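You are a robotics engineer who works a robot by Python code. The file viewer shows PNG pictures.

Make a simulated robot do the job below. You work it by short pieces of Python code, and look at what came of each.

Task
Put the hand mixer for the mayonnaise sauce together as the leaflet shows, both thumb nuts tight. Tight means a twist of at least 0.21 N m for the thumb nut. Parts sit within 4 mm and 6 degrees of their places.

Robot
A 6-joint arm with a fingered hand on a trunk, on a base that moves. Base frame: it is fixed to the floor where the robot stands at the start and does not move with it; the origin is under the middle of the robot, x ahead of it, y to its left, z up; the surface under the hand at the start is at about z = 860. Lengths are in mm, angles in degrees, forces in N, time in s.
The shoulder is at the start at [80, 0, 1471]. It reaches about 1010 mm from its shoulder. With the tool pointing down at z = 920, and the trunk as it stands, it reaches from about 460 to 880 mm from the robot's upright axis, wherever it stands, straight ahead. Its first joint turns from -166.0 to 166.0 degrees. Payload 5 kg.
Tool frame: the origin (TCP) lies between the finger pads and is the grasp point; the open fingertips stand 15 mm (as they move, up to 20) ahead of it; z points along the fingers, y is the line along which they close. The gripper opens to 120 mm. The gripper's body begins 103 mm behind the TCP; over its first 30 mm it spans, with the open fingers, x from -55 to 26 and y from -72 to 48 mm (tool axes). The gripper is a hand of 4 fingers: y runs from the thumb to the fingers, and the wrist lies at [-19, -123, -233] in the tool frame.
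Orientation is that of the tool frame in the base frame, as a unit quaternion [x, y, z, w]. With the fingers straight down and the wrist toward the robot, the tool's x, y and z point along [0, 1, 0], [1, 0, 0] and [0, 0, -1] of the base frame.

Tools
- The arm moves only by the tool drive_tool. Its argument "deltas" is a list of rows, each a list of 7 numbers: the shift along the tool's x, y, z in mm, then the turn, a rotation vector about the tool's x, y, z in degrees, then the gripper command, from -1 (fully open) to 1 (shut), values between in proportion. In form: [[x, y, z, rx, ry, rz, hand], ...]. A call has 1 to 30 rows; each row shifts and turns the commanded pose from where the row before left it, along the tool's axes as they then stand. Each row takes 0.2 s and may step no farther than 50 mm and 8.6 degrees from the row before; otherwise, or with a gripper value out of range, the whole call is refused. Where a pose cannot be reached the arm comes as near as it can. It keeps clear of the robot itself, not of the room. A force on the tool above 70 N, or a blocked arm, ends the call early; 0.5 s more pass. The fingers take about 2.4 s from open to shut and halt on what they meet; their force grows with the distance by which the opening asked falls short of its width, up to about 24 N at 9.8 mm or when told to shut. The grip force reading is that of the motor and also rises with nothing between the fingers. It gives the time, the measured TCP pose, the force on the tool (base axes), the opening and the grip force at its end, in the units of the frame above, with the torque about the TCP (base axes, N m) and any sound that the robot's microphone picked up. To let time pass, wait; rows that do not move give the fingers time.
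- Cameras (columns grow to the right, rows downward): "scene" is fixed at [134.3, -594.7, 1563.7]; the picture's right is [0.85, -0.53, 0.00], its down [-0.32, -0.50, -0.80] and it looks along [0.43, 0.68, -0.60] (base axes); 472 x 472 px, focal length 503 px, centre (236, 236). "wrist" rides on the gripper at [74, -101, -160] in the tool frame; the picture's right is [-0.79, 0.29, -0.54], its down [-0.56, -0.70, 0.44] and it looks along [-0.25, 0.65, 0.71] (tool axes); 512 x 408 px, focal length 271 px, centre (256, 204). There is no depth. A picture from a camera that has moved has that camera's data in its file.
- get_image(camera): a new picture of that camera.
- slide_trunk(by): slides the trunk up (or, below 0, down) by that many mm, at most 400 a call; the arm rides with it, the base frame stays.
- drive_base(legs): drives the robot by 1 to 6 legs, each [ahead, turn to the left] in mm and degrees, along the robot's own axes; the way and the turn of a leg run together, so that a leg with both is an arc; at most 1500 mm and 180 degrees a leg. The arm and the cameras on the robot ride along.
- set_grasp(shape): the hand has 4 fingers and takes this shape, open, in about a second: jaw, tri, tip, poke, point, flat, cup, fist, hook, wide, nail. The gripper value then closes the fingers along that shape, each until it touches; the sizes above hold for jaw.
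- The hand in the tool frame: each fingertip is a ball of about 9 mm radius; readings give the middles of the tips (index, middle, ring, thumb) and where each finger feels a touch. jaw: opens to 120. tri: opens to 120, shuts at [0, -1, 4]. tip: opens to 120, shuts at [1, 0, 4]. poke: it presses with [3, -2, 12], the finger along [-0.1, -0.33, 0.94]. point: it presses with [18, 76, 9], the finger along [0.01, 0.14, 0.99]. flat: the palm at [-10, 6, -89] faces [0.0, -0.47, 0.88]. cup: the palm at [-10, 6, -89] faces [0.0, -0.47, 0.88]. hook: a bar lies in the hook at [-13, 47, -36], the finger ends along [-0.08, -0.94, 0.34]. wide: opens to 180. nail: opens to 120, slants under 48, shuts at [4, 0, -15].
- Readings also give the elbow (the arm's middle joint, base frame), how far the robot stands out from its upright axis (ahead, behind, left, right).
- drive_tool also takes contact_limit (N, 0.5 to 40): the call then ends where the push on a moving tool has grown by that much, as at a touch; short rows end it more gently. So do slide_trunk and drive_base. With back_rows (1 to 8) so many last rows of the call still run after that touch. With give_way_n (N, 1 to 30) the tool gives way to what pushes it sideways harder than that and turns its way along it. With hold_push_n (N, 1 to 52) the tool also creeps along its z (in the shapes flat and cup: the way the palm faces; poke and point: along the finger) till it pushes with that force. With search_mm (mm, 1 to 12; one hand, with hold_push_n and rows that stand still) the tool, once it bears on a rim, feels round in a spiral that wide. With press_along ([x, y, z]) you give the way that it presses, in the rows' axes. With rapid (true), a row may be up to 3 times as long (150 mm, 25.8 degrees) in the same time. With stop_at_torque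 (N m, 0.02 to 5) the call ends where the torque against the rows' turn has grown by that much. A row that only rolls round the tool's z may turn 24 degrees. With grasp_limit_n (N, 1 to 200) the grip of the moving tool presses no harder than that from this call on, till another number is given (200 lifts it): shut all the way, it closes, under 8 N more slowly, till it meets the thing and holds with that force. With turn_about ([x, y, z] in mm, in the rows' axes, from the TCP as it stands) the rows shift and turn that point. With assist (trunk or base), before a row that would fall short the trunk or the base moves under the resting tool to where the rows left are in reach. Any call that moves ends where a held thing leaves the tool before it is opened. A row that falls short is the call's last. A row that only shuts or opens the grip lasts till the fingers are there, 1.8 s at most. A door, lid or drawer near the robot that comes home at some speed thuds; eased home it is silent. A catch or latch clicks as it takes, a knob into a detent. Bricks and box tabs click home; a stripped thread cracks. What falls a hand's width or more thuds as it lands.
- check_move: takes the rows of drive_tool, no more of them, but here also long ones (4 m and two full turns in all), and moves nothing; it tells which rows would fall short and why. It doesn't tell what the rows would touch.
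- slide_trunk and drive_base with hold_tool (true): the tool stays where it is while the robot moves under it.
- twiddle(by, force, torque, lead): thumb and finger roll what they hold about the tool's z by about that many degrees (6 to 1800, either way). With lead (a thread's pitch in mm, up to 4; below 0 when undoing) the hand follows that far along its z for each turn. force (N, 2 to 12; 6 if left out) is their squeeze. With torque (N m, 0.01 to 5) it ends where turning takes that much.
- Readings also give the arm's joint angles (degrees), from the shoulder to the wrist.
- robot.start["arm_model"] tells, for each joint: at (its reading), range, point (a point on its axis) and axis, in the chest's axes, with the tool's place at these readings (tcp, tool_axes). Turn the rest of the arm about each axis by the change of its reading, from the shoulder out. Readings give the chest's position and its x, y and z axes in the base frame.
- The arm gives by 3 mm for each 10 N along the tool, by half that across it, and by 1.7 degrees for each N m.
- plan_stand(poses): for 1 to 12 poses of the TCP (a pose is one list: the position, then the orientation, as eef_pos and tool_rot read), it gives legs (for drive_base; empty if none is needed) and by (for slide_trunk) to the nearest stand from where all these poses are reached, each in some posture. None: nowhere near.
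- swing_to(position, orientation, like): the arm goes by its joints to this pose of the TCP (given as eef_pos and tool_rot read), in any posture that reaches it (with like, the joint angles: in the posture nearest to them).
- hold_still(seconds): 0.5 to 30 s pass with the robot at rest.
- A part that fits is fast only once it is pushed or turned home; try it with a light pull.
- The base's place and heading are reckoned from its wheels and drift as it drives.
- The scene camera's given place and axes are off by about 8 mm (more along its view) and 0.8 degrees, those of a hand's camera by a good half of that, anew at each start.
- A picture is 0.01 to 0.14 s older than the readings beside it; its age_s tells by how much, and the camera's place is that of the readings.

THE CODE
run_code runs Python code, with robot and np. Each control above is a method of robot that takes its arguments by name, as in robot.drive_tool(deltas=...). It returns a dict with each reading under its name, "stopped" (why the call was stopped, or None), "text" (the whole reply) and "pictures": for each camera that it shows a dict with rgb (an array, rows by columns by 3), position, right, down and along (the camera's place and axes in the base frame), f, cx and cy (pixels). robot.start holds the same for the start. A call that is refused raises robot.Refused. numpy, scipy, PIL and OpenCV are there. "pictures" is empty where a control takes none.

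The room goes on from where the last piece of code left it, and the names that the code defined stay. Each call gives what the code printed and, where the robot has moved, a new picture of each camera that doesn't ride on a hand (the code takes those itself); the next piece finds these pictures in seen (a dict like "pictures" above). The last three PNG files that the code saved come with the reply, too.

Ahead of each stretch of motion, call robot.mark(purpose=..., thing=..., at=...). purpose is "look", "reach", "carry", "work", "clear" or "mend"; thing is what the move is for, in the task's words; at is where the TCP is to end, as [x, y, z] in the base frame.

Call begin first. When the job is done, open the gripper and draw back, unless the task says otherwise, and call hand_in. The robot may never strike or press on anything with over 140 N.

Request:
begin()

```text
The code runs in /workdir/runs/start0.
clock: 0.0
eef_pos: [546.8, 460.3, 1208.8]
tool_rot: [0.707, 0.707, 0.0, 0.0]
contact_force: [-0.8, 0.0, 0.8]
ft_torque: [0.03, -0.02, -0.01]
gripper_width: 119.6
grip_force: 0.1
shape: jaw
fingertips: [[7.7, 68.2, 4.2], [-13.6, 68.4, 5.4], [-35.7, 68.8, 0.0], [-0.3, -69.0, 2.2]]
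joint angles: [-51.9, 44.1, 0.0, 96.0, -30.7, -112.0, 33.0]
elbow: [271.1, 242.8, 1210.6]
trunk travel left (down, up): [-750.0, 90.0]
robot x, y, heading: [1.4, 3.3, 0.2]
stands out: [640.0, 296.0, 550.0, 338.0]
chest position: [0.2, -0.4, 1469.9]
chest axes: [[1.0, 0.0, -0.0001], [0.0, 1.0, -0.0002], [0.0001, 0.0002, 1.0]]
at 0 s; pictures: scene
```

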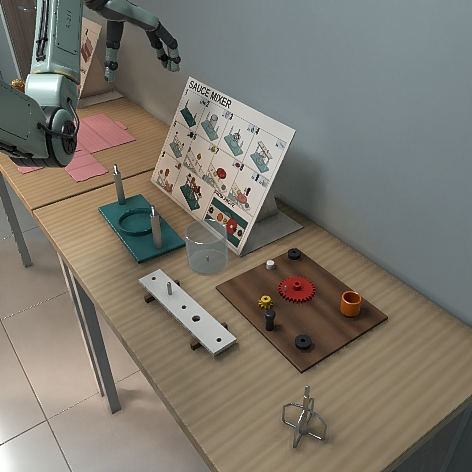

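```python
import json
from PIL import Image
s=robot.start
for k,v in s.items():
    if k!='pictures': print(k, v)
print(s['pictures'].keys())
def save(p,name,scale=2,crop=None):
    im=Image.fromarray(np.asarray(p['rgb']).astype(np.uint8))
    if crop: im=im.crop(crop)
    im=im.resize((int(im.width*scale),int(im.height*scale)),Image.LANCZOS)
    im.save(name)
sc=robot.get_image(camera='scene')
print(sc.keys())
p=sc['pictures']['scene']
print({k:v for k,v in p.items() if k!='rgb'})
save(p,'a.png',2.5)
save(p,'b.png',6,(140,65,310,265))
w=robot.get_image(camera='wrist')['pictures']['wrist']
print({k:v for k,v in w.items() if k!='rgb'})
save(w,'c.png',2)
```

```text
stopped None
text clock: 0.0
eef_pos: [546.8, 460.3, 1208.8]
tool_rot: [0.707, 0.707, 0.0, 0.0]
contact_force: [-0.8, 0.0, 0.8]
ft_torque: [0.03, -0.02, -0.01]
gripper_width: 119.6
grip_force: 0.1
shape: jaw
fingertips: [[7.7, 68.2, 4.2], [-13.6, 68.4, 5.4], [-35.7, 68.8, 0.0], [-0.3, -69.0, 2.2]]
joint angles: [-51.9, 44.1, 0.0, 96.0, -30.7, -112.0, 33.0]
elbow: [271.1, 242.8, 1210.6]
trunk travel left (down, up): [-750.0, 90.0]
robot x, y, heading: [1.4, 3.3, 0.2]
stands out: [640.0, 296.0, 550.0, 338.0]
chest position: [0.2, -0.4, 1469.9]
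chest axes: [[1.0, 0.0, -0.0001], [0.0, 1.0, -0.0002], [0.0001, 0.0002, 1.0]]
clock 0.0
eef_pos [546.8, 460.3, 1208.8]
tool_rot [0.707, 0.707, 0.0, 0.0]
contact_force [-0.8, 0.0, 0.8]
ft_torque [0.03, -0.02, -0.01]
gripper_width 119.6
grip_force 0.1
shape jaw
fingertips [[7.7, 68.2, 4.2], [-13.6, 68.4, 5.4], [-35.7, 68.8, 0.0], [-0.3, -69.0, 2.2]]
joint angles [-51.9, 44.1, 0.0, 96.0, -30.7, -112.0, 33.0]
elbow [271.1, 242.8, 1210.6]
trunk travel left (down, up) [-750.0, 90.0]
robot x, y, heading [1.4, 3.3, 0.2]
stands out [640.0, 296.0, 550.0, 338.0]
chest position [0.2, -0.4, 1469.9]
chest axes [[1.0, 0.0, -0.0001], [0.0, 1.0, -0.0002], [0.0001, 0.0002, 1.0]]
arm_model {'at': [-51.91, 44.13, 0.0, 96.0, -30.72, -112.03, 32.98], 'range': [[-164.0, 164.0], [-66.0, 124.0], [0.0, 0.0], [2.0, 147.0], [-164.0, 164.0], [-115.0, 115.0], [-172.0, 172.0]], 'point': [[79.9, -0.3, 105.1], [79.9, -0.3, 0.1], [132.3, 66.7, -87.6], [271.9, 244.8, -265.1], [333.2, 323.0, -206.5], [424.6, 439.6, -29.0], [466.7, 439.6, -84.9]], 'axis': [[0.0001, 0.0002, -1.0], [0.7871, -0.6169, 0.0], [0.0, 0.0, 0.0], [0.7871, -0.6169, 0.0], [0.3954, 0.5044, 0.7676], [0.4348, -0.8389, 0.3273], [0.6017, 0.0002, -0.7987]], 'slides': [False, False, False, False, False, False, False], 'tcp': [547.5, 459.1, -262.0], 'tool_axes': [[0.0, 1.0, 0.0003], [1.0, 0.0, -0.0001], [-0.0001, 0.0003, -1.0]]}
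dict_keys(['scene', 'wrist'])
dict_keys(['stopped', 'text', 'taken', 'pictures'])
{'position': array([ 134.3, -594.7, 1563.7]), 'right': array([ 0.8456, -0.5338,  0.    ]), 'down': array([-0.3181, -0.5038, -0.8031]), 'along': array([ 0.4287,  0.6791, -0.5958]), 'f': 502.6, 'cx': 236.0, 'cy': 236.0, 'age_s': 0.046}
{'position': array([ 445.5,  532.6, 1368.7]), 'right': array([ 0.2878, -0.7902,  0.5412]), 'down': array([-0.7011, -0.5588, -0.4431]), 'along': array([ 0.6524, -0.2519, -0.7147]), 'f': 270.8, 'cx': 256.0, 'cy': 204.0, 'age_s': 0.028}
at 0 s; pictures: a.png, b.png, c.png
```

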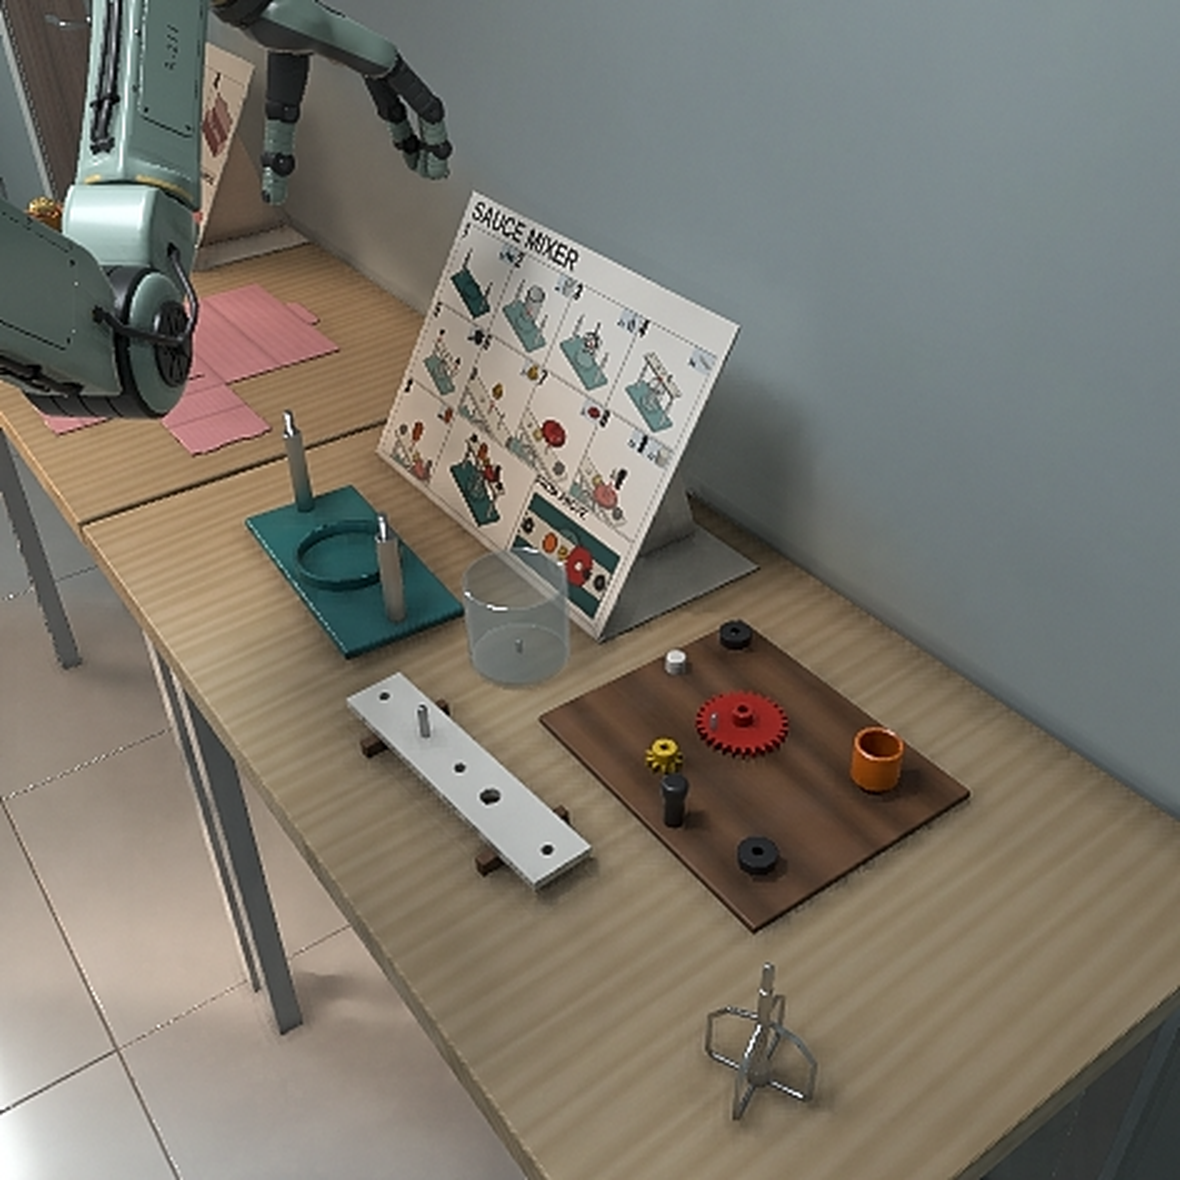

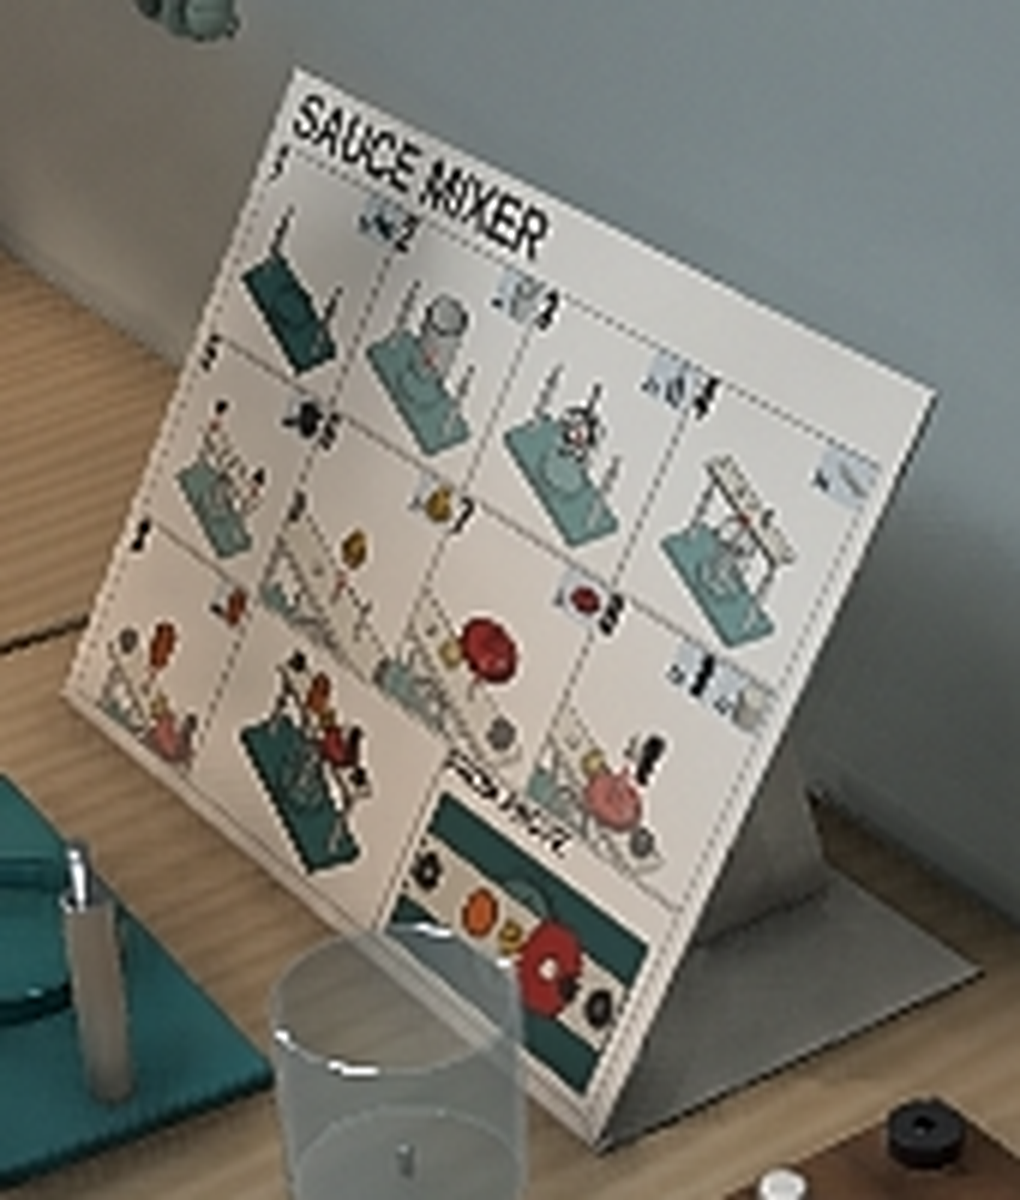

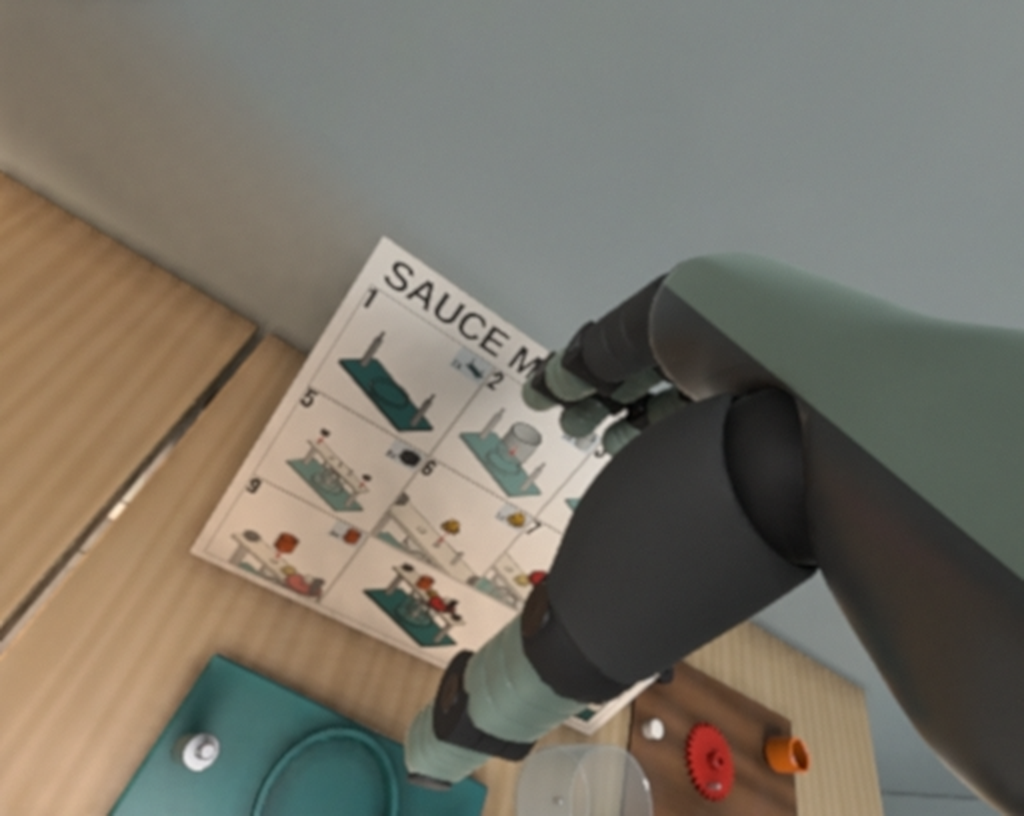

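```python
import cv2
from scipy.spatial.transform import Rotation as Rot
def grab(cam,n=6):
    ps=[robot.get_image(camera=cam)['pictures'][cam] for i in range(n)]
    p=dict(ps[-1]); p['rgb']=np.mean([np.asarray(q['rgb'],float) for q in ps],axis=0)
    return p
def ray(p,u,v):
    d=np.array(p['along'])+(u-p['cx'])/p['f']*np.array(p['right'])+(v-p['cy'])/p['f']*np.array(p['down'])
    return np.array(p['position'],float), d/np.linalg.norm(d)
def onz(p,u,v,z):
    o,d=ray(p,u,v); return o+d*(z-o[2])/d[2]
def proj(p,X):
    d=np.array(X,float)-p['position']
    z=d@p['along']
    return np.array([p['cx']+p['f']*(d@p['right'])/z, p['cy']+p['f']*(d@p['down'])/z]).T
from PIL import ImageDraw
def zoom(p,name,crop,scale,grid=10,pts=None,gamma=1.0):
    a=np.clip(np.asarray(p['rgb'],float),0,255)
    a=(255*(a/255)**gamma).astype(np.uint8)
    im=Image.fromarray(a).crop(crop)
    im=im.resize((int(im.width*scale),int(im.height*scale)),Image.BICUBIC)
    d=ImageDraw.Draw(im)
    if grid:
        for x in range((crop[0]//grid+1)*grid,crop[2],grid):
            X=(x-crop[0])*scale; d.line([X,0,X,6],fill=(255,255,0)); d.text((X+2,6),str(x),fill=(255,255,0))
        for y in range((crop[1]//grid+1)*grid,crop[3],grid):
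            Y=(y-crop[1])*scale; d.line([0,Y,6,Y],fill=(255,255,0)); d.text((8,Y-5),str(y),fill=(255,255,0))
    if pts is not None:
        for (u,v) in pts:
            X=(u-crop[0])*scale;Y=(v-crop[1])*scale
            d.ellipse([X-1.5,Y-1.5,X+1.5,Y+1.5],fill=(255,0,255))
    im.save(name)
S0=grab('scene',16); W0=grab('wrist',12)
src=np.float32([[189,76.5],[296,130],[240,256.5],[150,181]])
dst=np.float32([[0,0],[1200,0],[1200,1000],[0,1000]])
H=cv2.getPerspectiveTransform(src-0.5,dst)
im=cv2.warpPerspective(S0['rgb'].astype(np.uint8),H,(1200,1000),flags=cv2.INTER_CUBIC)
Image.fromarray(im).save('a.png')
zoom(S0,'b.png',(205,235,400,385),6)
zoom(S0,'c.png',(90,155,250,365),6)
for n,(u,v,z) in dict(base1=(98.5,209,870),base2=(140,194,870),base3=(185,244,870),base4=(139,262,870),cup=(207.5,260,862),br1=(139,280,890),br2=(160,269,890),br3=(237,340,890),br4=(215,354,890),whisk=(303,432,865),gear=(297,290,872),nut1=(294,254,875),nut2=(303,342,875),lf1=(150,181,860),lf2=(240,256.5,860)).items():
    print(n,onz(S0,u,v,z).round(1))
```

```text
base1 [403.5 475.  870. ]
base2 [519.8 485.4 870. ]
base3 [519.4 232.  870. ]
base4 [405.4 228.2 870. ]
cup [538.8 163.6 862. ]
br1 [374.7 151.7 890. ]
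br2 [425.1 160.2 890. ]
br3 [456.6 -87.4 890. ]
br4 [408.  -93.8 890. ]
whisk [ 455.1 -278.4  865. ]
gear [638.5 -26.6 872. ]
nut1 [702.1  66.3 875. ]
nut2 [ 561.2 -143.2  875. ]
lf1 [576.  549.1 860. ]
lf2 [607.3 137.8 860. ]
at 0 s; pictures: a.png, b.png, c.png
```

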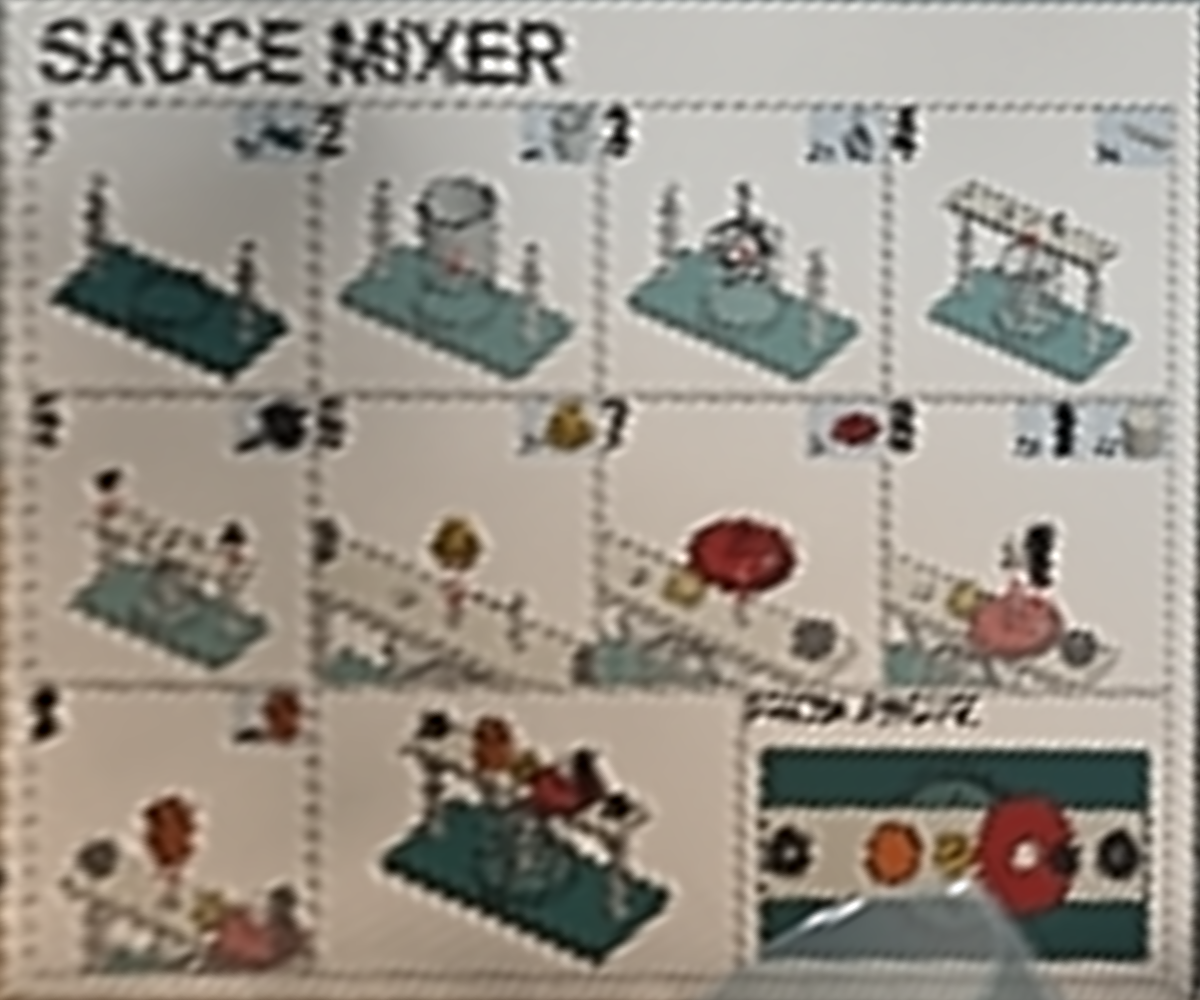

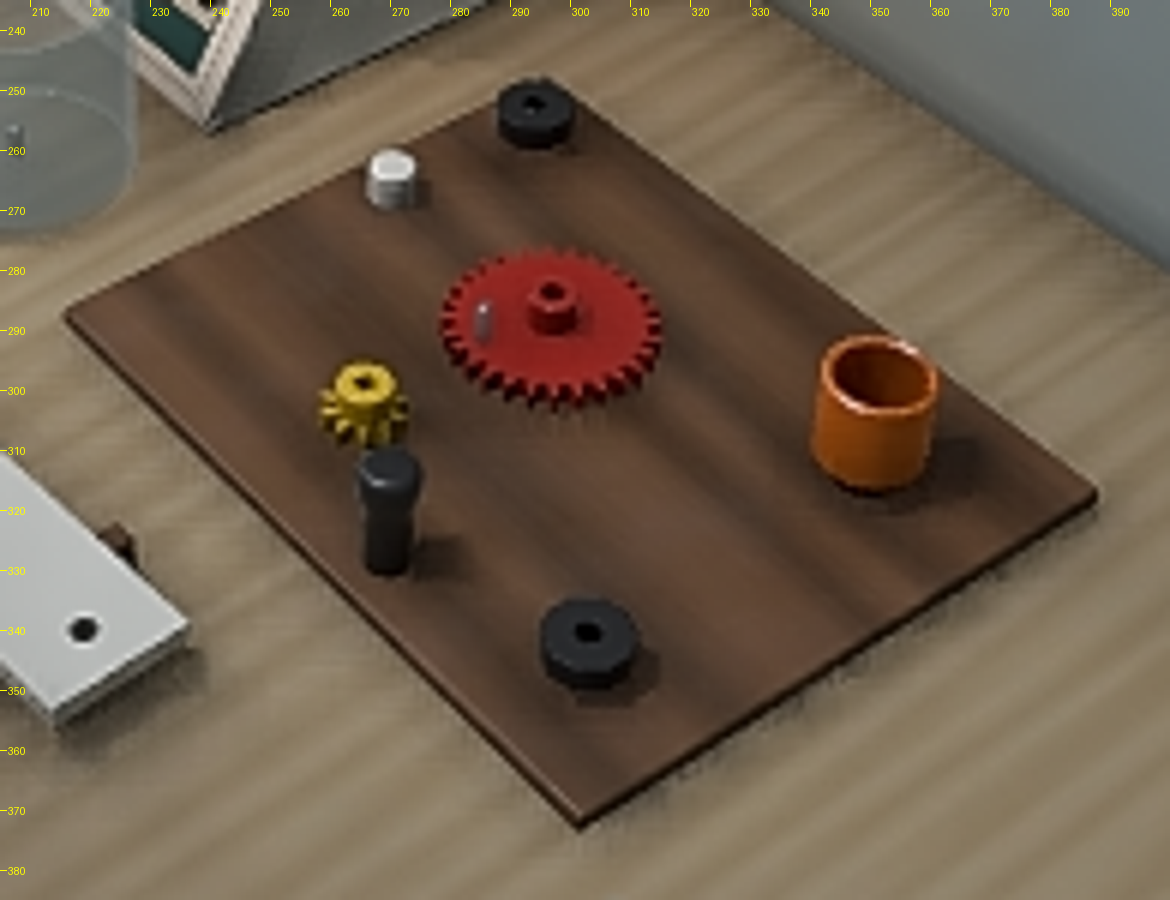

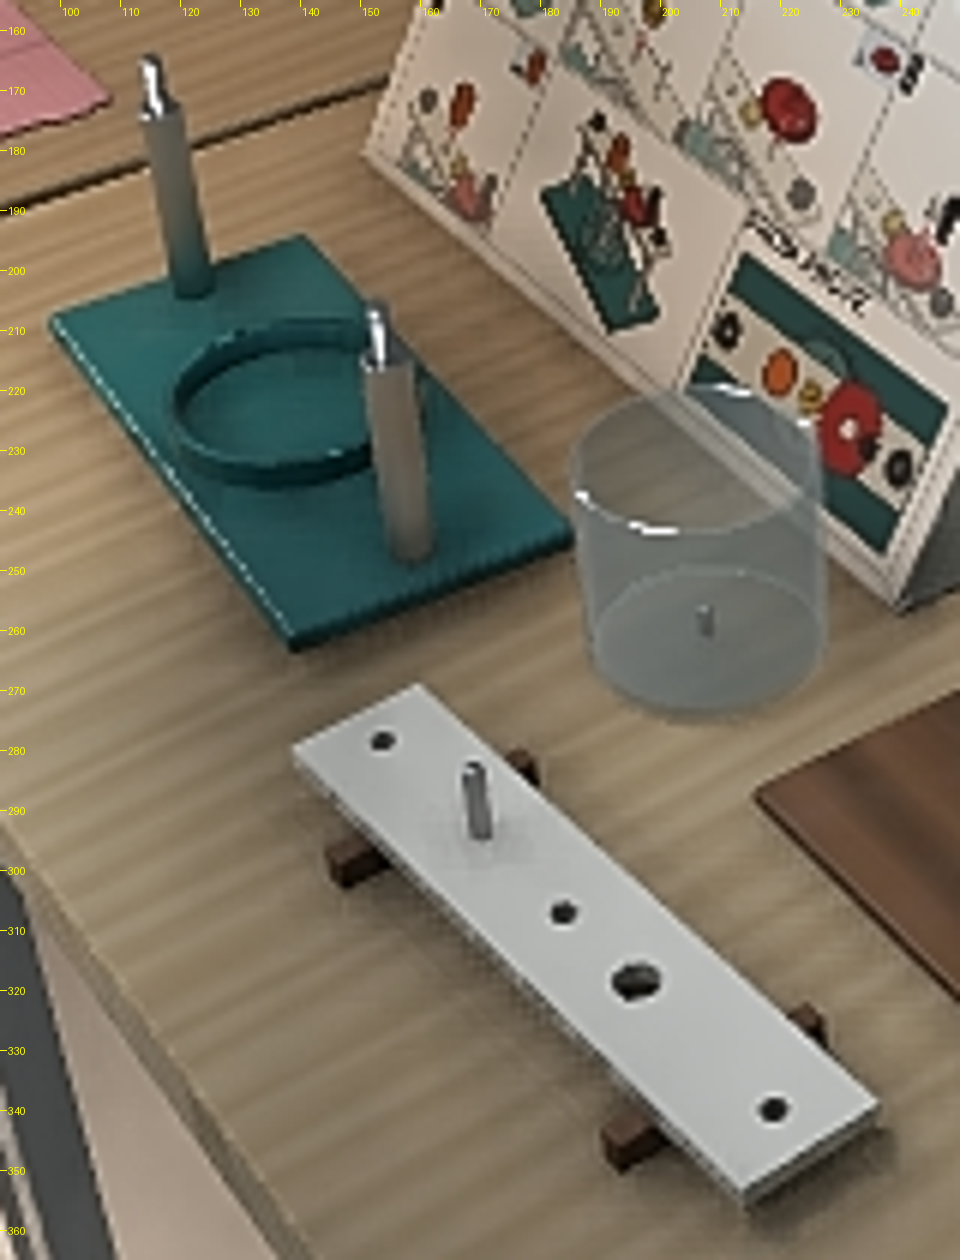

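```python
zoom(W0,'a.png',(40,300,280,408),5)
zoom(W0,'b.png',(240,310,450,408),6)
zoom(S0,'c.png',(270,375,340,455),12)
for n,(u,v,z) in dict(h1=(153.7,278.3,885),pin=(170.2,294,885),mid=(184,307,885),big=(196,318.3,885),h2=(218.9,339.8,885),p1=(122,202.5,870),p2=(158.6,246.5,870),ring=(139.5,220,880)).items():
    print(n,onz(S0,u,v,z).round(1))
```

```text
h1 [403.8 146.1 885. ]
pin [411.6  86.3 885. ]
mid [417.8  39.9 885. ]
big [422.9   1.7 885. ]
h2 [432.1 -66.1 885. ]
p1 [464.5 471.9 870. ]
p2 [464.8 255.5 870. ]
ring [465.8 361.6 880. ]
at 0 s; pictures: a.png, b.png, c.png
```

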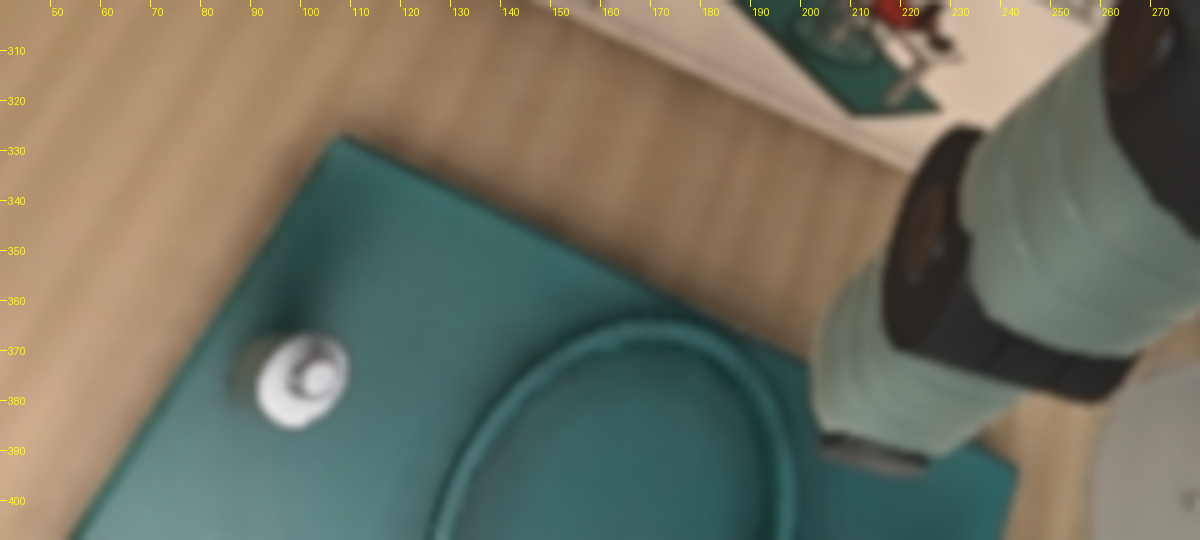

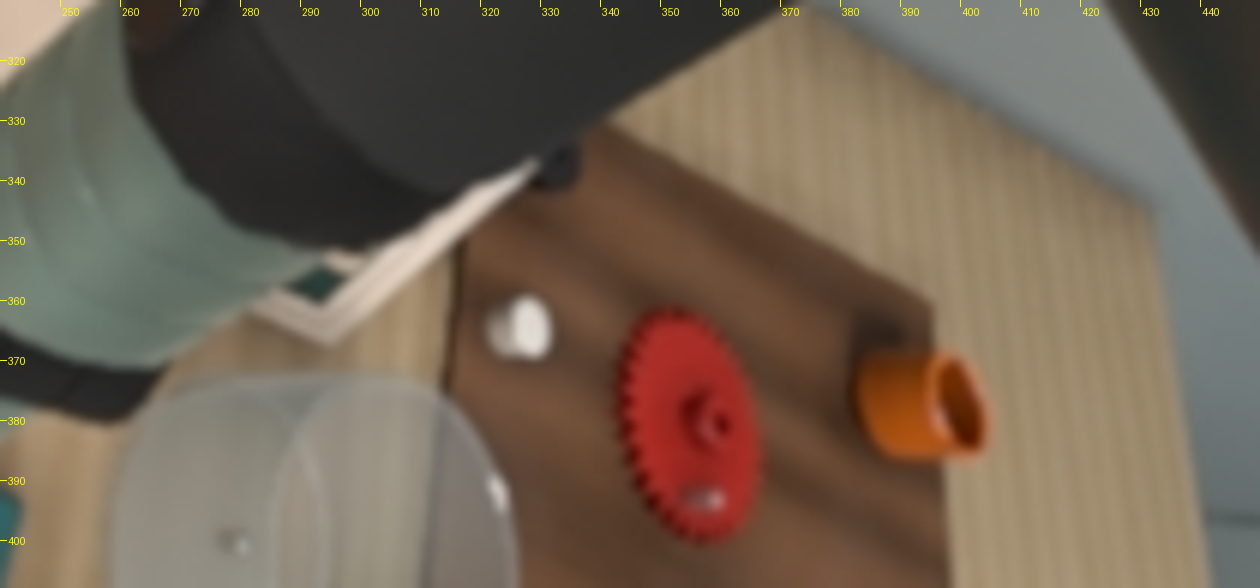

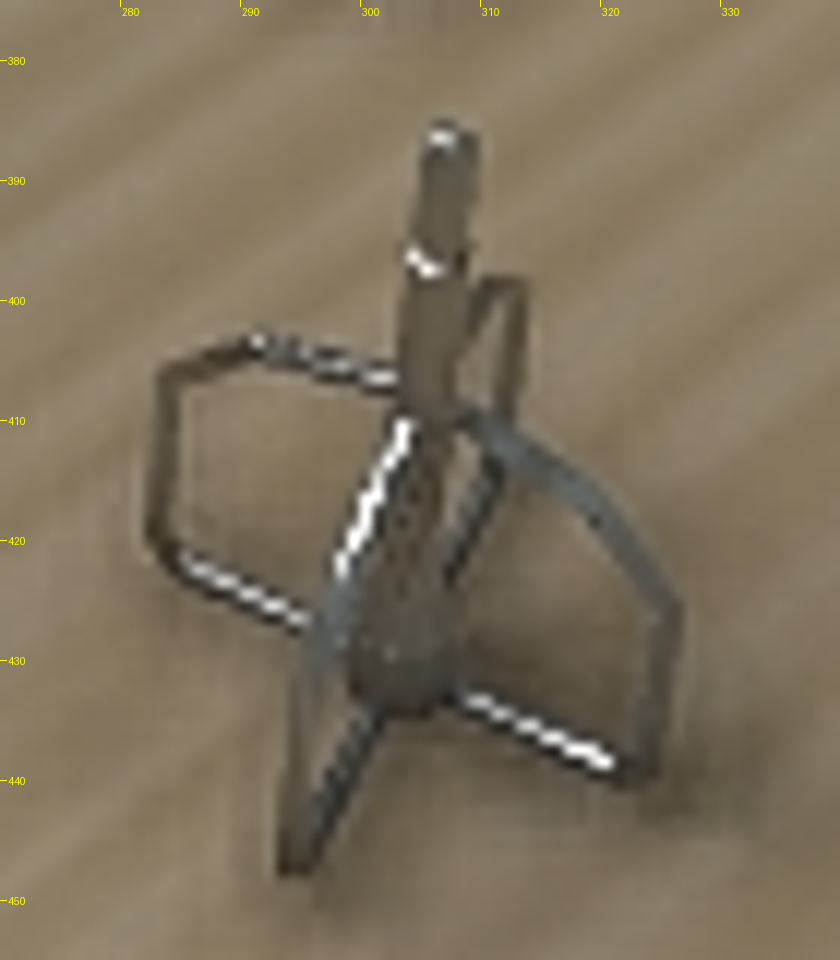

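```python
from scipy.optimize import least_squares
AM=robot.start['arm_model']
q0=np.array(AM['at']); RNG=np.array(AM['range']); PT=np.array(AM['point']); AX=np.array(AM['axis'])
TC0=np.array(AM['tcp']); RT0=np.array(AM['tool_axes']).T
IDX=[0,1,3,4,5,6]
def fk(q,chest=np.array([0.2,-0.4,1469.9]),allp=False):
    R=np.eye(3); t=np.zeros(3); pts=[]
    for i in IDX:
        pts.append(R@PT[i]+t+chest)
        a=AX[i]/np.linalg.norm(AX[i])
        Ri=Rot.from_rotvec(a*np.radians(q[i]-q0[i])).as_matrix()
        ti=PT[i]-Ri@PT[i]
        t=R@ti+t; R=R@Ri
    if allp: return R@TC0+t+chest, R@RT0, pts
    return R@TC0+t+chest, R@RT0
def ik(p,R,qi=None,chest=np.array([0.2,-0.4,1469.9])):
    qi=np.array(q0 if qi is None else qi,float)
    def f(x):
        q=qi.copy(); q[IDX]=x
        pp,RR=fk(q,chest)
        return np.r_[pp-p, 300*Rot.from_matrix(RR@R.T).as_rotvec()]
    x0=np.clip(qi[IDX],RNG[IDX,0]+.01,RNG[IDX,1]-.01)
    r=least_squares(f,x0,bounds=(RNG[IDX,0],RNG[IDX,1]))
    q=qi.copy(); q[IDX]=r.x
    return q,np.linalg.norm(r.fun)
RD=np.array([[0,1,0],[1,0,0],[0,0,-1.]]).T
def Ryaw(a): return Rot.from_euler('z',a,degrees=True).as_matrix()@RD
def scan(name,p,dz=0,yaws=range(-180,181,15),dxy=(0,0)):
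    ch=np.array([0.2+dxy[0],-0.4+dxy[1],1469.9+dz]); out={}
    q,e=ik(np.array(p,float),Ryaw(0),None,ch); qz=q
    for sgn in (1,-1):
        q=qz
        for a in sorted([y for y in yaws if y*sgn>=0],key=abs):
            q,e=ik(np.array(p,float),Ryaw(a),q,ch); out[a]=(q,e)
    print(name,p,'dz',dz,'ok yaws',[a for a in sorted(out) if out[a][1]<0.5])
    return out
for dz in (0,85):
    for n,p in dict(cup=(539,164,915),cupup=(539,164,1030),ring=(465,363,925),ringup=(465,363,1050),whisk=(455,-278,950),whiskup=(455,-278,1100),whiskup2=(465,363,1080),bridge=(418,40,882),bridgeup=(418,40,1030),top=(465,363,975),nut1=(702,66,873),nut2=(561,-143,873),post1=(465,471,990),post2=(465,256,990),funnel=(690,-110,890)).items():
        o=scan(n,p,dz)
print(o[0])
```

```text
cup (539, 164, 915) dz 0 ok yaws [-75, -60, -45, -30, -15, 0, 15, 30, 45, 60, 75, 90, 105, 120]
cupup (539, 164, 1030) dz 0 ok yaws [-45, -30, -15, 0, 15, 30, 45, 60, 75, 90]
ring (465, 363, 925) dz 0 ok yaws [-45, -30, -15, 0, 15, 30, 45, 60, 75, 90, 105, 120, 135, 150]
ringup (465, 363, 1050) dz 0 ok yaws [-15, 0, 15, 30, 45, 60, 75, 90, 105]
whisk (455, -278, 950) dz 0 ok yaws [-120, -105, -90, -75, -60, -45, -30, -15, 0, 15, 30, 45]
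whiskup (455, -278, 1100) dz 0 ok yaws [-75, -60, -45, -30, -15, 0]
whiskup2 (465, 363, 1080) dz 0 ok yaws [-15, 0, 15, 30, 45, 60, 75, 90, 105]
bridge (418, 40, 882) dz 0 ok yaws [-75, -60, -45, -30, -15, 0, 15, 30, 45, 60, 75, 90]
bridgeup (418, 40, 1030) dz 0 ok yaws [-45, -30, -15, 0, 15, 30, 45, 60]
top (465, 363, 975) dz 0 ok yaws [-30, -15, 0, 15, 30, 45, 60, 75, 90, 105, 120, 135]
nut1 (702, 66, 873) dz 0 ok yaws [-90, -75, -60, -45, -30, -15, 0, 15, 30, 45, 60, 75, 90]
nut2 (561, -143, 873) dz 0 ok yaws [-120, -105, -90, -75, -60, -45, -30, -15, 0, 15, 30, 45, 60, 75, 90, 105]
post1 (465, 471, 990) dz 0 ok yaws [-45, -30, -15, 0, 15, 30, 45, 60, 75, 90, 105, 120, 135, 150, 165, 180]
post2 (465, 256, 990) dz 0 ok yaws [-30, -15, 0, 15, 30, 45, 60, 75, 90, 105]
funnel (690, -110, 890) dz 0 ok yaws [-120, -105, -90, -75, -60, -45, -30, -15, 0, 15, 30, 45, 60, 75]
cup (539, 164, 915) dz 85 ok yaws [-135, -120, -105, -90, -75, -60, -45, -30, -15, 0, 15, 30, 45, 60, 75, 90, 105, 120, 135, 150, 165, 180]
cupup (539, 164, 1030) dz 85 ok yaws [-60, -45, -30, -15, 0, 15, 30, 45, 60, 75, 90, 105]
ring (465, 363, 925) dz 85 ok yaws [-105, -90, -75, -60, -45, -30, -15, 0, 15, 30, 45, 60, 75, 90, 105, 120, 135, 150, 165, 180]
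ringup (465, 363, 1050) dz 85 ok yaws [-45, -30, -15, 0, 15, 30, 45, 60, 75, 90, 105, 120, 135]
whisk (455, -278, 950) dz 85 ok yaws [-135, -120, -105, -90, -75, -60, -45, -30, -15, 0, 15, 30, 45, 60, 75]
whiskup (455, -278, 1100) dz 85 ok yaws [-105, -90, -75, -60, -45, -30, -15, 0, 15, 30]
whiskup2 (465, 363, 1080) dz 85 ok yaws [-30, -15, 0, 15, 30, 45, 60, 75, 90, 105, 120]
bridge (418, 40, 882) dz 85 ok yaws [-105, -90, -75, -60, -45, -30, -15, 0, 15, 30, 45, 60, 75, 90, 105, 120]
bridgeup (418, 40, 1030) dz 85 ok yaws [-60, -45, -30, -15, 0, 15, 30, 45, 60, 75]
top (465, 363, 975) dz 85 ok yaws [-60, -45, -30, -15, 0, 15, 30, 45, 60, 75, 90, 105, 120, 135, 150, 165, 180]
nut1 (702, 66, 873) dz 85 ok yaws [-75, -60, -45, -30, -15, 0, 15, 30, 45, 60]
nut2 (561, -143, 873) dz 85 ok yaws [-165, -150, -135, -120, -105, -90, -75, -60, -45, -30, -15, 0, 15, 30, 45, 60, 75, 90, 105]
post1 (465, 471, 990) dz 85 ok yaws [-75, -60, -45, -30, -15, 0, 15, 30, 45, 60, 75, 90, 105, 120, 135, 150]
post2 (465, 256, 990) dz 85 ok yaws [-60, -45, -30, -15, 0, 15, 30, 45, 60, 75, 90, 105, 120, 135]
funnel (690, -110, 890) dz 85 ok yaws [-90, -75, -60, -45, -30, -15, 0, 15, 30, 45, 60]
(array([ 14.82502016,  18.61928983,   0.        ,  68.02082848,
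        11.38938165, -51.12927115, -19.15482802]), np.float64(2.876582732578929e-13))
at 0 s; pictures: none, as the robot has not moved
```

```python
IM={'S0':('s',S0),'W0':('w',W0)}
OBS={}
def obs(im,**kw):
    for k,v in kw.items(): OBS[(im,k)]=v
obs('S0',bc2=(140.5,194),bc3=(185.7,242.8),p1top=(115,165.5),cuppin=(207.4,256.7),lfBR=(240,257),cap=(270.3,262.2),ghub=(297,283.5),gpin=(285.3,286),fun=(351.3,297.3),tr3=(388,317),lfTL=(189,76.3),lfBL=(150,180.5))
obs('W0',bc2=(107.5,326.7),bc3=(243.5,393.5),p1top=(103.5,375.5),cuppin=(280,400.7),lfBR=(295,367.5),cap=(328.7,364.5),ghub=(359.5,380.3),gpin=(359,393),fun=(399.7,377.5),tr3=(395.5,360.7),lfTL=(192,118),lfBL=(95.5,275.5))
CAL={'s':np.zeros(6),'w':np.zeros(6)}; PER={}; PTS={}
def corr(p,c,e=None):
    M=np.array([p['right'],p['down'],p['along']],float).T
    U,_,Vt=np.linalg.svd(M); M=U@Vt
    pos=np.array(p['position'],float)+M@c[:3]
    M=M@Rot.from_rotvec(np.radians(c[3:6])).as_matrix()
    if e is not None:
        pos=pos+e[:3]; M=Rot.from_rotvec(np.radians(e[3:])).as_matrix()@M
    q=dict(p); q.update(position=pos,right=M[:,0],down=M[:,1],along=M[:,2]); return q
def C(name):
    k,p=IM[name]; return corr(p,CAL[k],PER.get(name))
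def tri(lst):
    A=np.zeros((3,3));b=np.zeros(3)
    for p,(u,v) in lst:
        o,d=ray(p,u,v); M=np.eye(3)-np.outer(d,d); A+=M; b+=M@o
    return np.linalg.solve(A,b)
EXTRA=[]
SIGP=[0.6,0.08]
def BA(verbose=True):
    names=sorted({k for (_,k) in OBS if sum(1 for (i,kk) in OBS if kk==k)>1})
    wims=[n for n in IM if IM[n][0]=='w' and any(i==n for (i,_) in OBS)]
    X0=[tri([(C(i),OBS[(i,k)][:2]) for (i,kk) in OBS if kk==k]) for k in names]
    x0=np.r_[CAL['s'],CAL['w'],np.zeros(6*len(wims)),np.ravel(X0)]
    keys=[k for k in OBS if k[1] in names]
    def un(x):
        per={n:x[12+6*j:18+6*j] for j,n in enumerate(wims)}
        P={n:x[12+6*len(wims)+3*j:15+6*len(wims)+3*j] for j,n in enumerate(names)}
        return {'s':x[:6],'w':x[6:12]},per,P
    def f(x):
        cal,per,P=un(x)
        cams={n:corr(IM[n][1],cal[IM[n][0]],per.get(n)) for n in IM}
        r=[]
        for (i,k) in keys:
            o=OBS[(i,k)]; s=o[2] if len(o)>2 else 0.4
            r.append((proj(cams[i],P[k])-o[:2])/s)
        r.append(cal['s']/np.array([6,6,10,.6,.6,.6])); r.append(cal['w']/np.array([3,3,5,.35,.35,.35]))
        for n in wims: r.append(per[n]/np.array([SIGP[0]]*3+[SIGP[1]]*3))
        for e in EXTRA: r.append(np.atleast_1d(e(P,cal,cams)))
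        return np.concatenate(r)
    r=least_squares(f,x0,loss='soft_l1',f_scale=2)
    cal,per,P=un(r.x); CAL.update(cal); PER.update(per); PTS.update(P)
    cov=np.linalg.inv(r.jac.T@r.jac); sd=np.sqrt(np.diag(cov))
    if verbose:
        print('cal s',CAL['s'].round(2),'w',CAL['w'].round(2),'sd w',sd[6:12].round(2))
        for j,n in enumerate(names): print(n,P[n].round(1),sd[12+6*len(wims)+3*j:15+6*len(wims)+3*j].round(1))
        res=r.fun[:2*len(keys)].reshape(-1,2)
        print('rms',np.sqrt((res**2).mean()).round(2),'big',[(keys[j],res[j].round(1).tolist()) for j in range(len(keys)) if np.abs(res[j]).max()>2.2])
    return r
np.set_printoptions(suppress=True,linewidth=150)
r=BA()
def vert(p,uv,xy):
    o,d=ray(p,*uv); t=((np.array(xy)-o[:2])@d[:2])/(d[:2]@d[:2]); return o+t*d
Sc=C('S0')
print('post1 shoulder',vert(Sc,(116.5,173),PTS['p1top'][:2]),'foot',vert(Sc,(122,202.5),PTS['p1top'][:2]))
```

```text
cal s [-3.08 -2.16 -5.87  0.17 -0.14  0.71] w [ 0.05  0.03  3.03  0.33 -0.08 -0.13] sd w [2.96 2.94 4.89 0.36 0.31 0.29]
bc2 [521.8 503.4 871.1] [5.1 4.3 6.6]
bc3 [521.  246.8 871.6] [5.1 4.6 6.1]
cap [634.3  71.5 883.3] [5.5 5.4 6.3]
cuppin [535.2 171.1 875.2] [5.1 4.9 6.1]
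fun [ 680.2 -124.3  911.5] [6.  6.4 6.6]
ghub [636.1 -17.8 888.2] [5.7 5.8 6.4]
gpin [610.1 -13.5 891.4] [5.5 5.8 6.3]
lfBL [577.8 563.1 866. ] [5.3 4.6 7. ]
lfBR [602.1 142.3 864. ] [5.4 5.1 6.4]
lfTL [ 724.5  572.1 1127. ] [5.8 4.1 5.5]
p1top [462.7 484.9 982.7] [4.5 3.9 5.6]
tr3 [ 737.1 -172.5  868.5] [6.6 6.9 7.2]
rms 0.28 big []
post1 shoulder [462.45325821 484.93109973 961.72243459] foot [463.35663097 484.65250305 875.38064714]
at 0 s; pictures: none, as the robot has not moved
```

```python
from scipy.spatial.transform import Slerp
from scipy.interpolate import CubicSpline
def circ(c,r,n=72,z=None):
    t=np.linspace(0,2*np.pi,n,endpoint=False); c=np.array(c,float)
    return np.c_[c[0]+r*np.cos(t),c[1]+r*np.sin(t),np.full(n,c[2] if z is None else z)]
def fitcirc(p,uvs,z):
    P=np.array([onz(p,u,v,z) for u,v in uvs])
    A=np.c_[2*P[:,:2],np.ones(len(P))]; b=(P[:,:2]**2).sum(1); s=np.linalg.lstsq(A,b,rcond=None)[0]
    return s[:2],np.sqrt(s[2]+s[0]**2+s[1]**2)
Sc=C('S0')
for z in (925,930,935,940):
    print(z,fitcirc(Sc,[(185.2,232),(190,239.5),(200,243.3),(213,242.5),(223,237),(227,230),(222,222.5),(210,218.8),(198,220.5),(189,225.5)],z))
print(fitcirc(Sc,[(188.3,263),(193,271),(207,275),(221,270.5),(228,260)],862))
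print('ring',fitcirc(Sc,[(118,222),(123,229.5),(135,233),(147,231.5),(150,208.3),(140,207.7),(128,210.5),(121,215.5)],881))
Wc=C('W0')
print('ring w',fitcirc(Wc,[(128,405),(133,391),(145,375.5),(158,367.5),(170,365),(184,368.5),(194,381),(197,395)],881))
print('whisk',onz(Sc,303.5,431,863),vert(Sc,(307.3,386.5),onz(Sc,303.5,431,863)[:2]),vert(Sc,(306.3,396.5),onz(Sc,303.5,431,863)[:2]))
zoom(Sc,'a.png',(175,205,240,285),12,pts=np.r_[proj(Sc,circ((535.2,171.1,862),43)),proj(Sc,circ((535.2,171.1,935),43))])
ST={'p':np.array(robot.start['eef_pos'],float),'R':Rot.from_quat(robot.start['tool_rot']).as_matrix(),'g':-1.0,'last':robot.start}
def meas(r=None):
    r=r or ST['last']; return np.array(r['eef_pos'],float),Rot.from_quat(r['tool_rot']).as_matrix()
def torows(poses,gs,p=None,R=None):
    p=ST['p'] if p is None else p; R=ST['R'] if R is None else R
    rows=[]
    for (pp,RR),g in zip(poses,gs):
        rows.append([*(R.T@(pp-p)),*np.degrees(Rot.from_matrix(R.T@RR).as_rotvec()),float(np.clip(g,-1,1))]); p,R=pp,RR
    return [[float(x) for x in r] for r in rows]
def path(wps,R1=None,g1=None,step=40,astep=7.5,rspan=(0,1),gspan=(0,1),blend=25,nmin=2):
    """polyline with rounded corners, eased at both ends"""
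    P=[ST['p']]+[np.array(w,float) for w in wps]
    pts=[P[0]]
    for i in range(1,len(P)-1):
        a,b,c=P[i-1],P[i],P[i+1]
        la,lc=np.linalg.norm(b-a),np.linalg.norm(c-b); ra=min(blend,la*.49); rc=min(blend,lc*.49)
        A=b+(a-b)/la*ra; Cc=b+(c-b)/lc*rc
        for t in np.linspace(0,1,12): pts.append((1-t)**2*A+2*t*(1-t)*b+t*t*Cc)
    pts.append(P[-1]); pts=np.array(pts)
    s=np.r_[0,np.cumsum(np.linalg.norm(np.diff(pts,axis=0),axis=1)+1e-9)]
    R0=ST['R']; R1=R0 if R1 is None else R1; g0=ST['g']; g1=g0 if g1 is None else g1
    rv=Rot.from_matrix(R1@R0.T).as_rotvec() if np.shape(R1)==(3,3) else np.radians(R1)
    ang=np.degrees(np.linalg.norm(rv))
    n=int(max(nmin,np.ceil(s[-1]/step*1.3),np.ceil(ang/astep*1.3/(rspan[1]-rspan[0]))))
    def ease(t,a=0.23):
        v=1/(1-a)
        return np.where(t<a,v*t*t/(2*a),np.where(t>1-a,1-v*(1-t)**2/(2*a),v*(t-a/2)))
    u=ease(np.arange(1,n+1)/n)
    poses=[];gs=[]
    for x in u:
        pp=np.array([np.interp(x*s[-1],s,pts[:,k]) for k in range(3)])
        xr=np.clip((x-rspan[0])/(rspan[1]-rspan[0]),0,1); xg=np.clip((x-gspan[0])/(gspan[1]-gspan[0]),0,1)
        poses.append((pp,Rot.from_rotvec(rv*xr).as_matrix()@R0)); gs.append(g0+(g1-g0)*xg)
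    return poses,gs
def brief(r):
    p,R=meas(r)
    print('t',r.get('clock'),'pos',p,'cmd-meas',(ST['p']-p).round(1),'rot err',np.degrees(Rot.from_matrix(ST['R']@R.T).as_rotvec()).round(2),'F',r['contact_force'],'T',r['ft_torque'],'w',r['gripper_width'],'gf',r['grip_force'],'stopped',r['stopped'])
    known=('clock','eef_pos','tool_rot','contact_force','ft_torque','gripper_width','grip_force','shape','elbow','trunk travel','robot x','stands out','chest axes')
    for l in r['text'].split('\n'):
        if not l.startswith(known): print('   ',l)
def sync(r=None):
    ST['p'],ST['R']=meas(r)
def run(poses,gs,quiet=False,**kw):
    for i in range(0,len(poses),30):
        rows=torows(poses[i:i+30],gs[i:i+30])
        r=robot.drive_tool(deltas=rows,**kw); ST['last']=r
        ST['p'],ST['R']=poses[i:i+30][-1]; ST['g']=gs[i:i+30][-1]
        if not quiet or r['stopped']: brief(r)
        if r['stopped'] or 'hold_push_n' in kw or 'give_way_n' in kw: sync(r)
        if r['stopped']: break
    return r
def go(wps,R1=None,g1=None,kw={},**k):
    return run(*path(wps,R1,g1,**k),**kw)
def chk(poses,gs):
    r=robot.check_move(deltas=torows(poses,gs)[:30]); print(r['text'])
def gw(w): return 1-2*w/120.
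def shot(name,n=5):
    p=grab('wrist',n); IM[name]=('w',p); p['tool']=meas(); p['cmd']=(ST['p'].copy(),ST['R'].copy()); p['tips']=ST['last']['fingertips']; return p
def sshot(name,n=8):
    p=grab('scene',n); IM[name]=('s',p); p['tool']=meas(); p['tips']=ST['last']['fingertips']; return p
for z in (975,1005,1020):
  for y in (376,400):
    o=scan('top',(463,y,z),88,yaws=range(-180,181,10)); print(o[180])
```

```text
925 (array([549.75369621, 196.19158892]), np.float64(45.596444229080106))
930 (array([546.4934042 , 190.04076379]), np.float64(45.24239739540318))
935 (array([543.23311218, 183.88993865]), np.float64(44.88835056172374))
940 (array([539.97282017, 177.73911352]), np.float64(44.53430372804454))
(array([535.65968252, 169.63755826]), np.float64(43.97829567121972))
ring (array([467.96305125, 378.23431138]), np.float64(53.88828992355006))
ring w (array([463.46802527, 374.32655175]), np.float64(50.910073522618646))
whisk [ 451.86096549 -271.10930375  863.        ] [ 450.38849379 -269.66288126  972.31960399] [ 450.55086353 -269.82110194  949.30464614]
top (463, 376, 975) dz 88 ok yaws [-120, -70, -60, -50, -40, -30, -20, -10, 0, 10, 20, 30, 40, 50, 60, 70, 80, 90, 100, 110, 120, 130, 140, 150, 160, 170, 180]
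(array([ -38.06054073,   44.0618804 ,    0.        ,   38.13200119,   23.43756246, -111.16686687, -139.0829318 ]), np.float64(4.343429209559678e-13))
top (463, 400, 975) dz 88 ok yaws [-110, -100, -90, -80, -70, -60, -50, -40, -30, -20, -10, 0, 10, 20, 30, 40, 50, 60, 70, 80, 90, 100, 110, 120, 130, 140, 150, 160, 170, 180]
(array([ -39.70744084,   49.83756989,    0.        ,   26.63041342,   23.48135099, -105.27010895, -139.91928481]), np.float64(3.290694887875428e-13))
top (463, 376, 1005) dz 88 ok yaws [-60, -50, -40, -30, -20, -10, 0, 10, 20, 30, 40, 50, 60, 70, 80, 90, 100, 110, 120, 130, 140, 150, 160]
(array([ -38.11075259,   44.44390256,    0.        ,   41.64079686,   24.25907946, -115.        , -137.09642375]), np.float64(7.325192835458586))
top (463, 400, 1005) dz 88 ok yaws [-60, -50, -40, -30, -20, -10, 0, 10, 20, 30, 40, 50, 60, 70, 80, 90, 100, 110, 120, 130, 140, 150, 160, 170, 180]
(array([ -39.70767849,   46.58467239,    0.        ,   38.36783985,   24.68554052, -113.01847587, -136.25580982]), np.float64(9.365296478183476e-11))
top (463, 376, 1020) dz 88 ok yaws [-50, -40, -30, -20, -10, 0, 10, 20, 30, 40, 50, 60, 70, 80, 90, 100, 110, 120, 130, 140, 150]
(array([ -38.16404825,   46.62959553,    0.        ,   38.89315251,   24.34473638, -115.        , -137.01038591]), np.float64(16.332267665918458))
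top (463, 400, 1020) dz 88 ok yaws [-50, -40, -30, -20, -10, 0, 10, 20, 30, 40, 50, 60, 70, 80, 90, 100, 110, 120, 130, 140, 150, 160, 170]
(array([ -39.727527  ,   46.74546419,    0.        ,   40.24984913,   25.13512364, -115.        , -135.19592295]), np.float64(3.0527733977851095))
at 0 s; pictures: a.png
```

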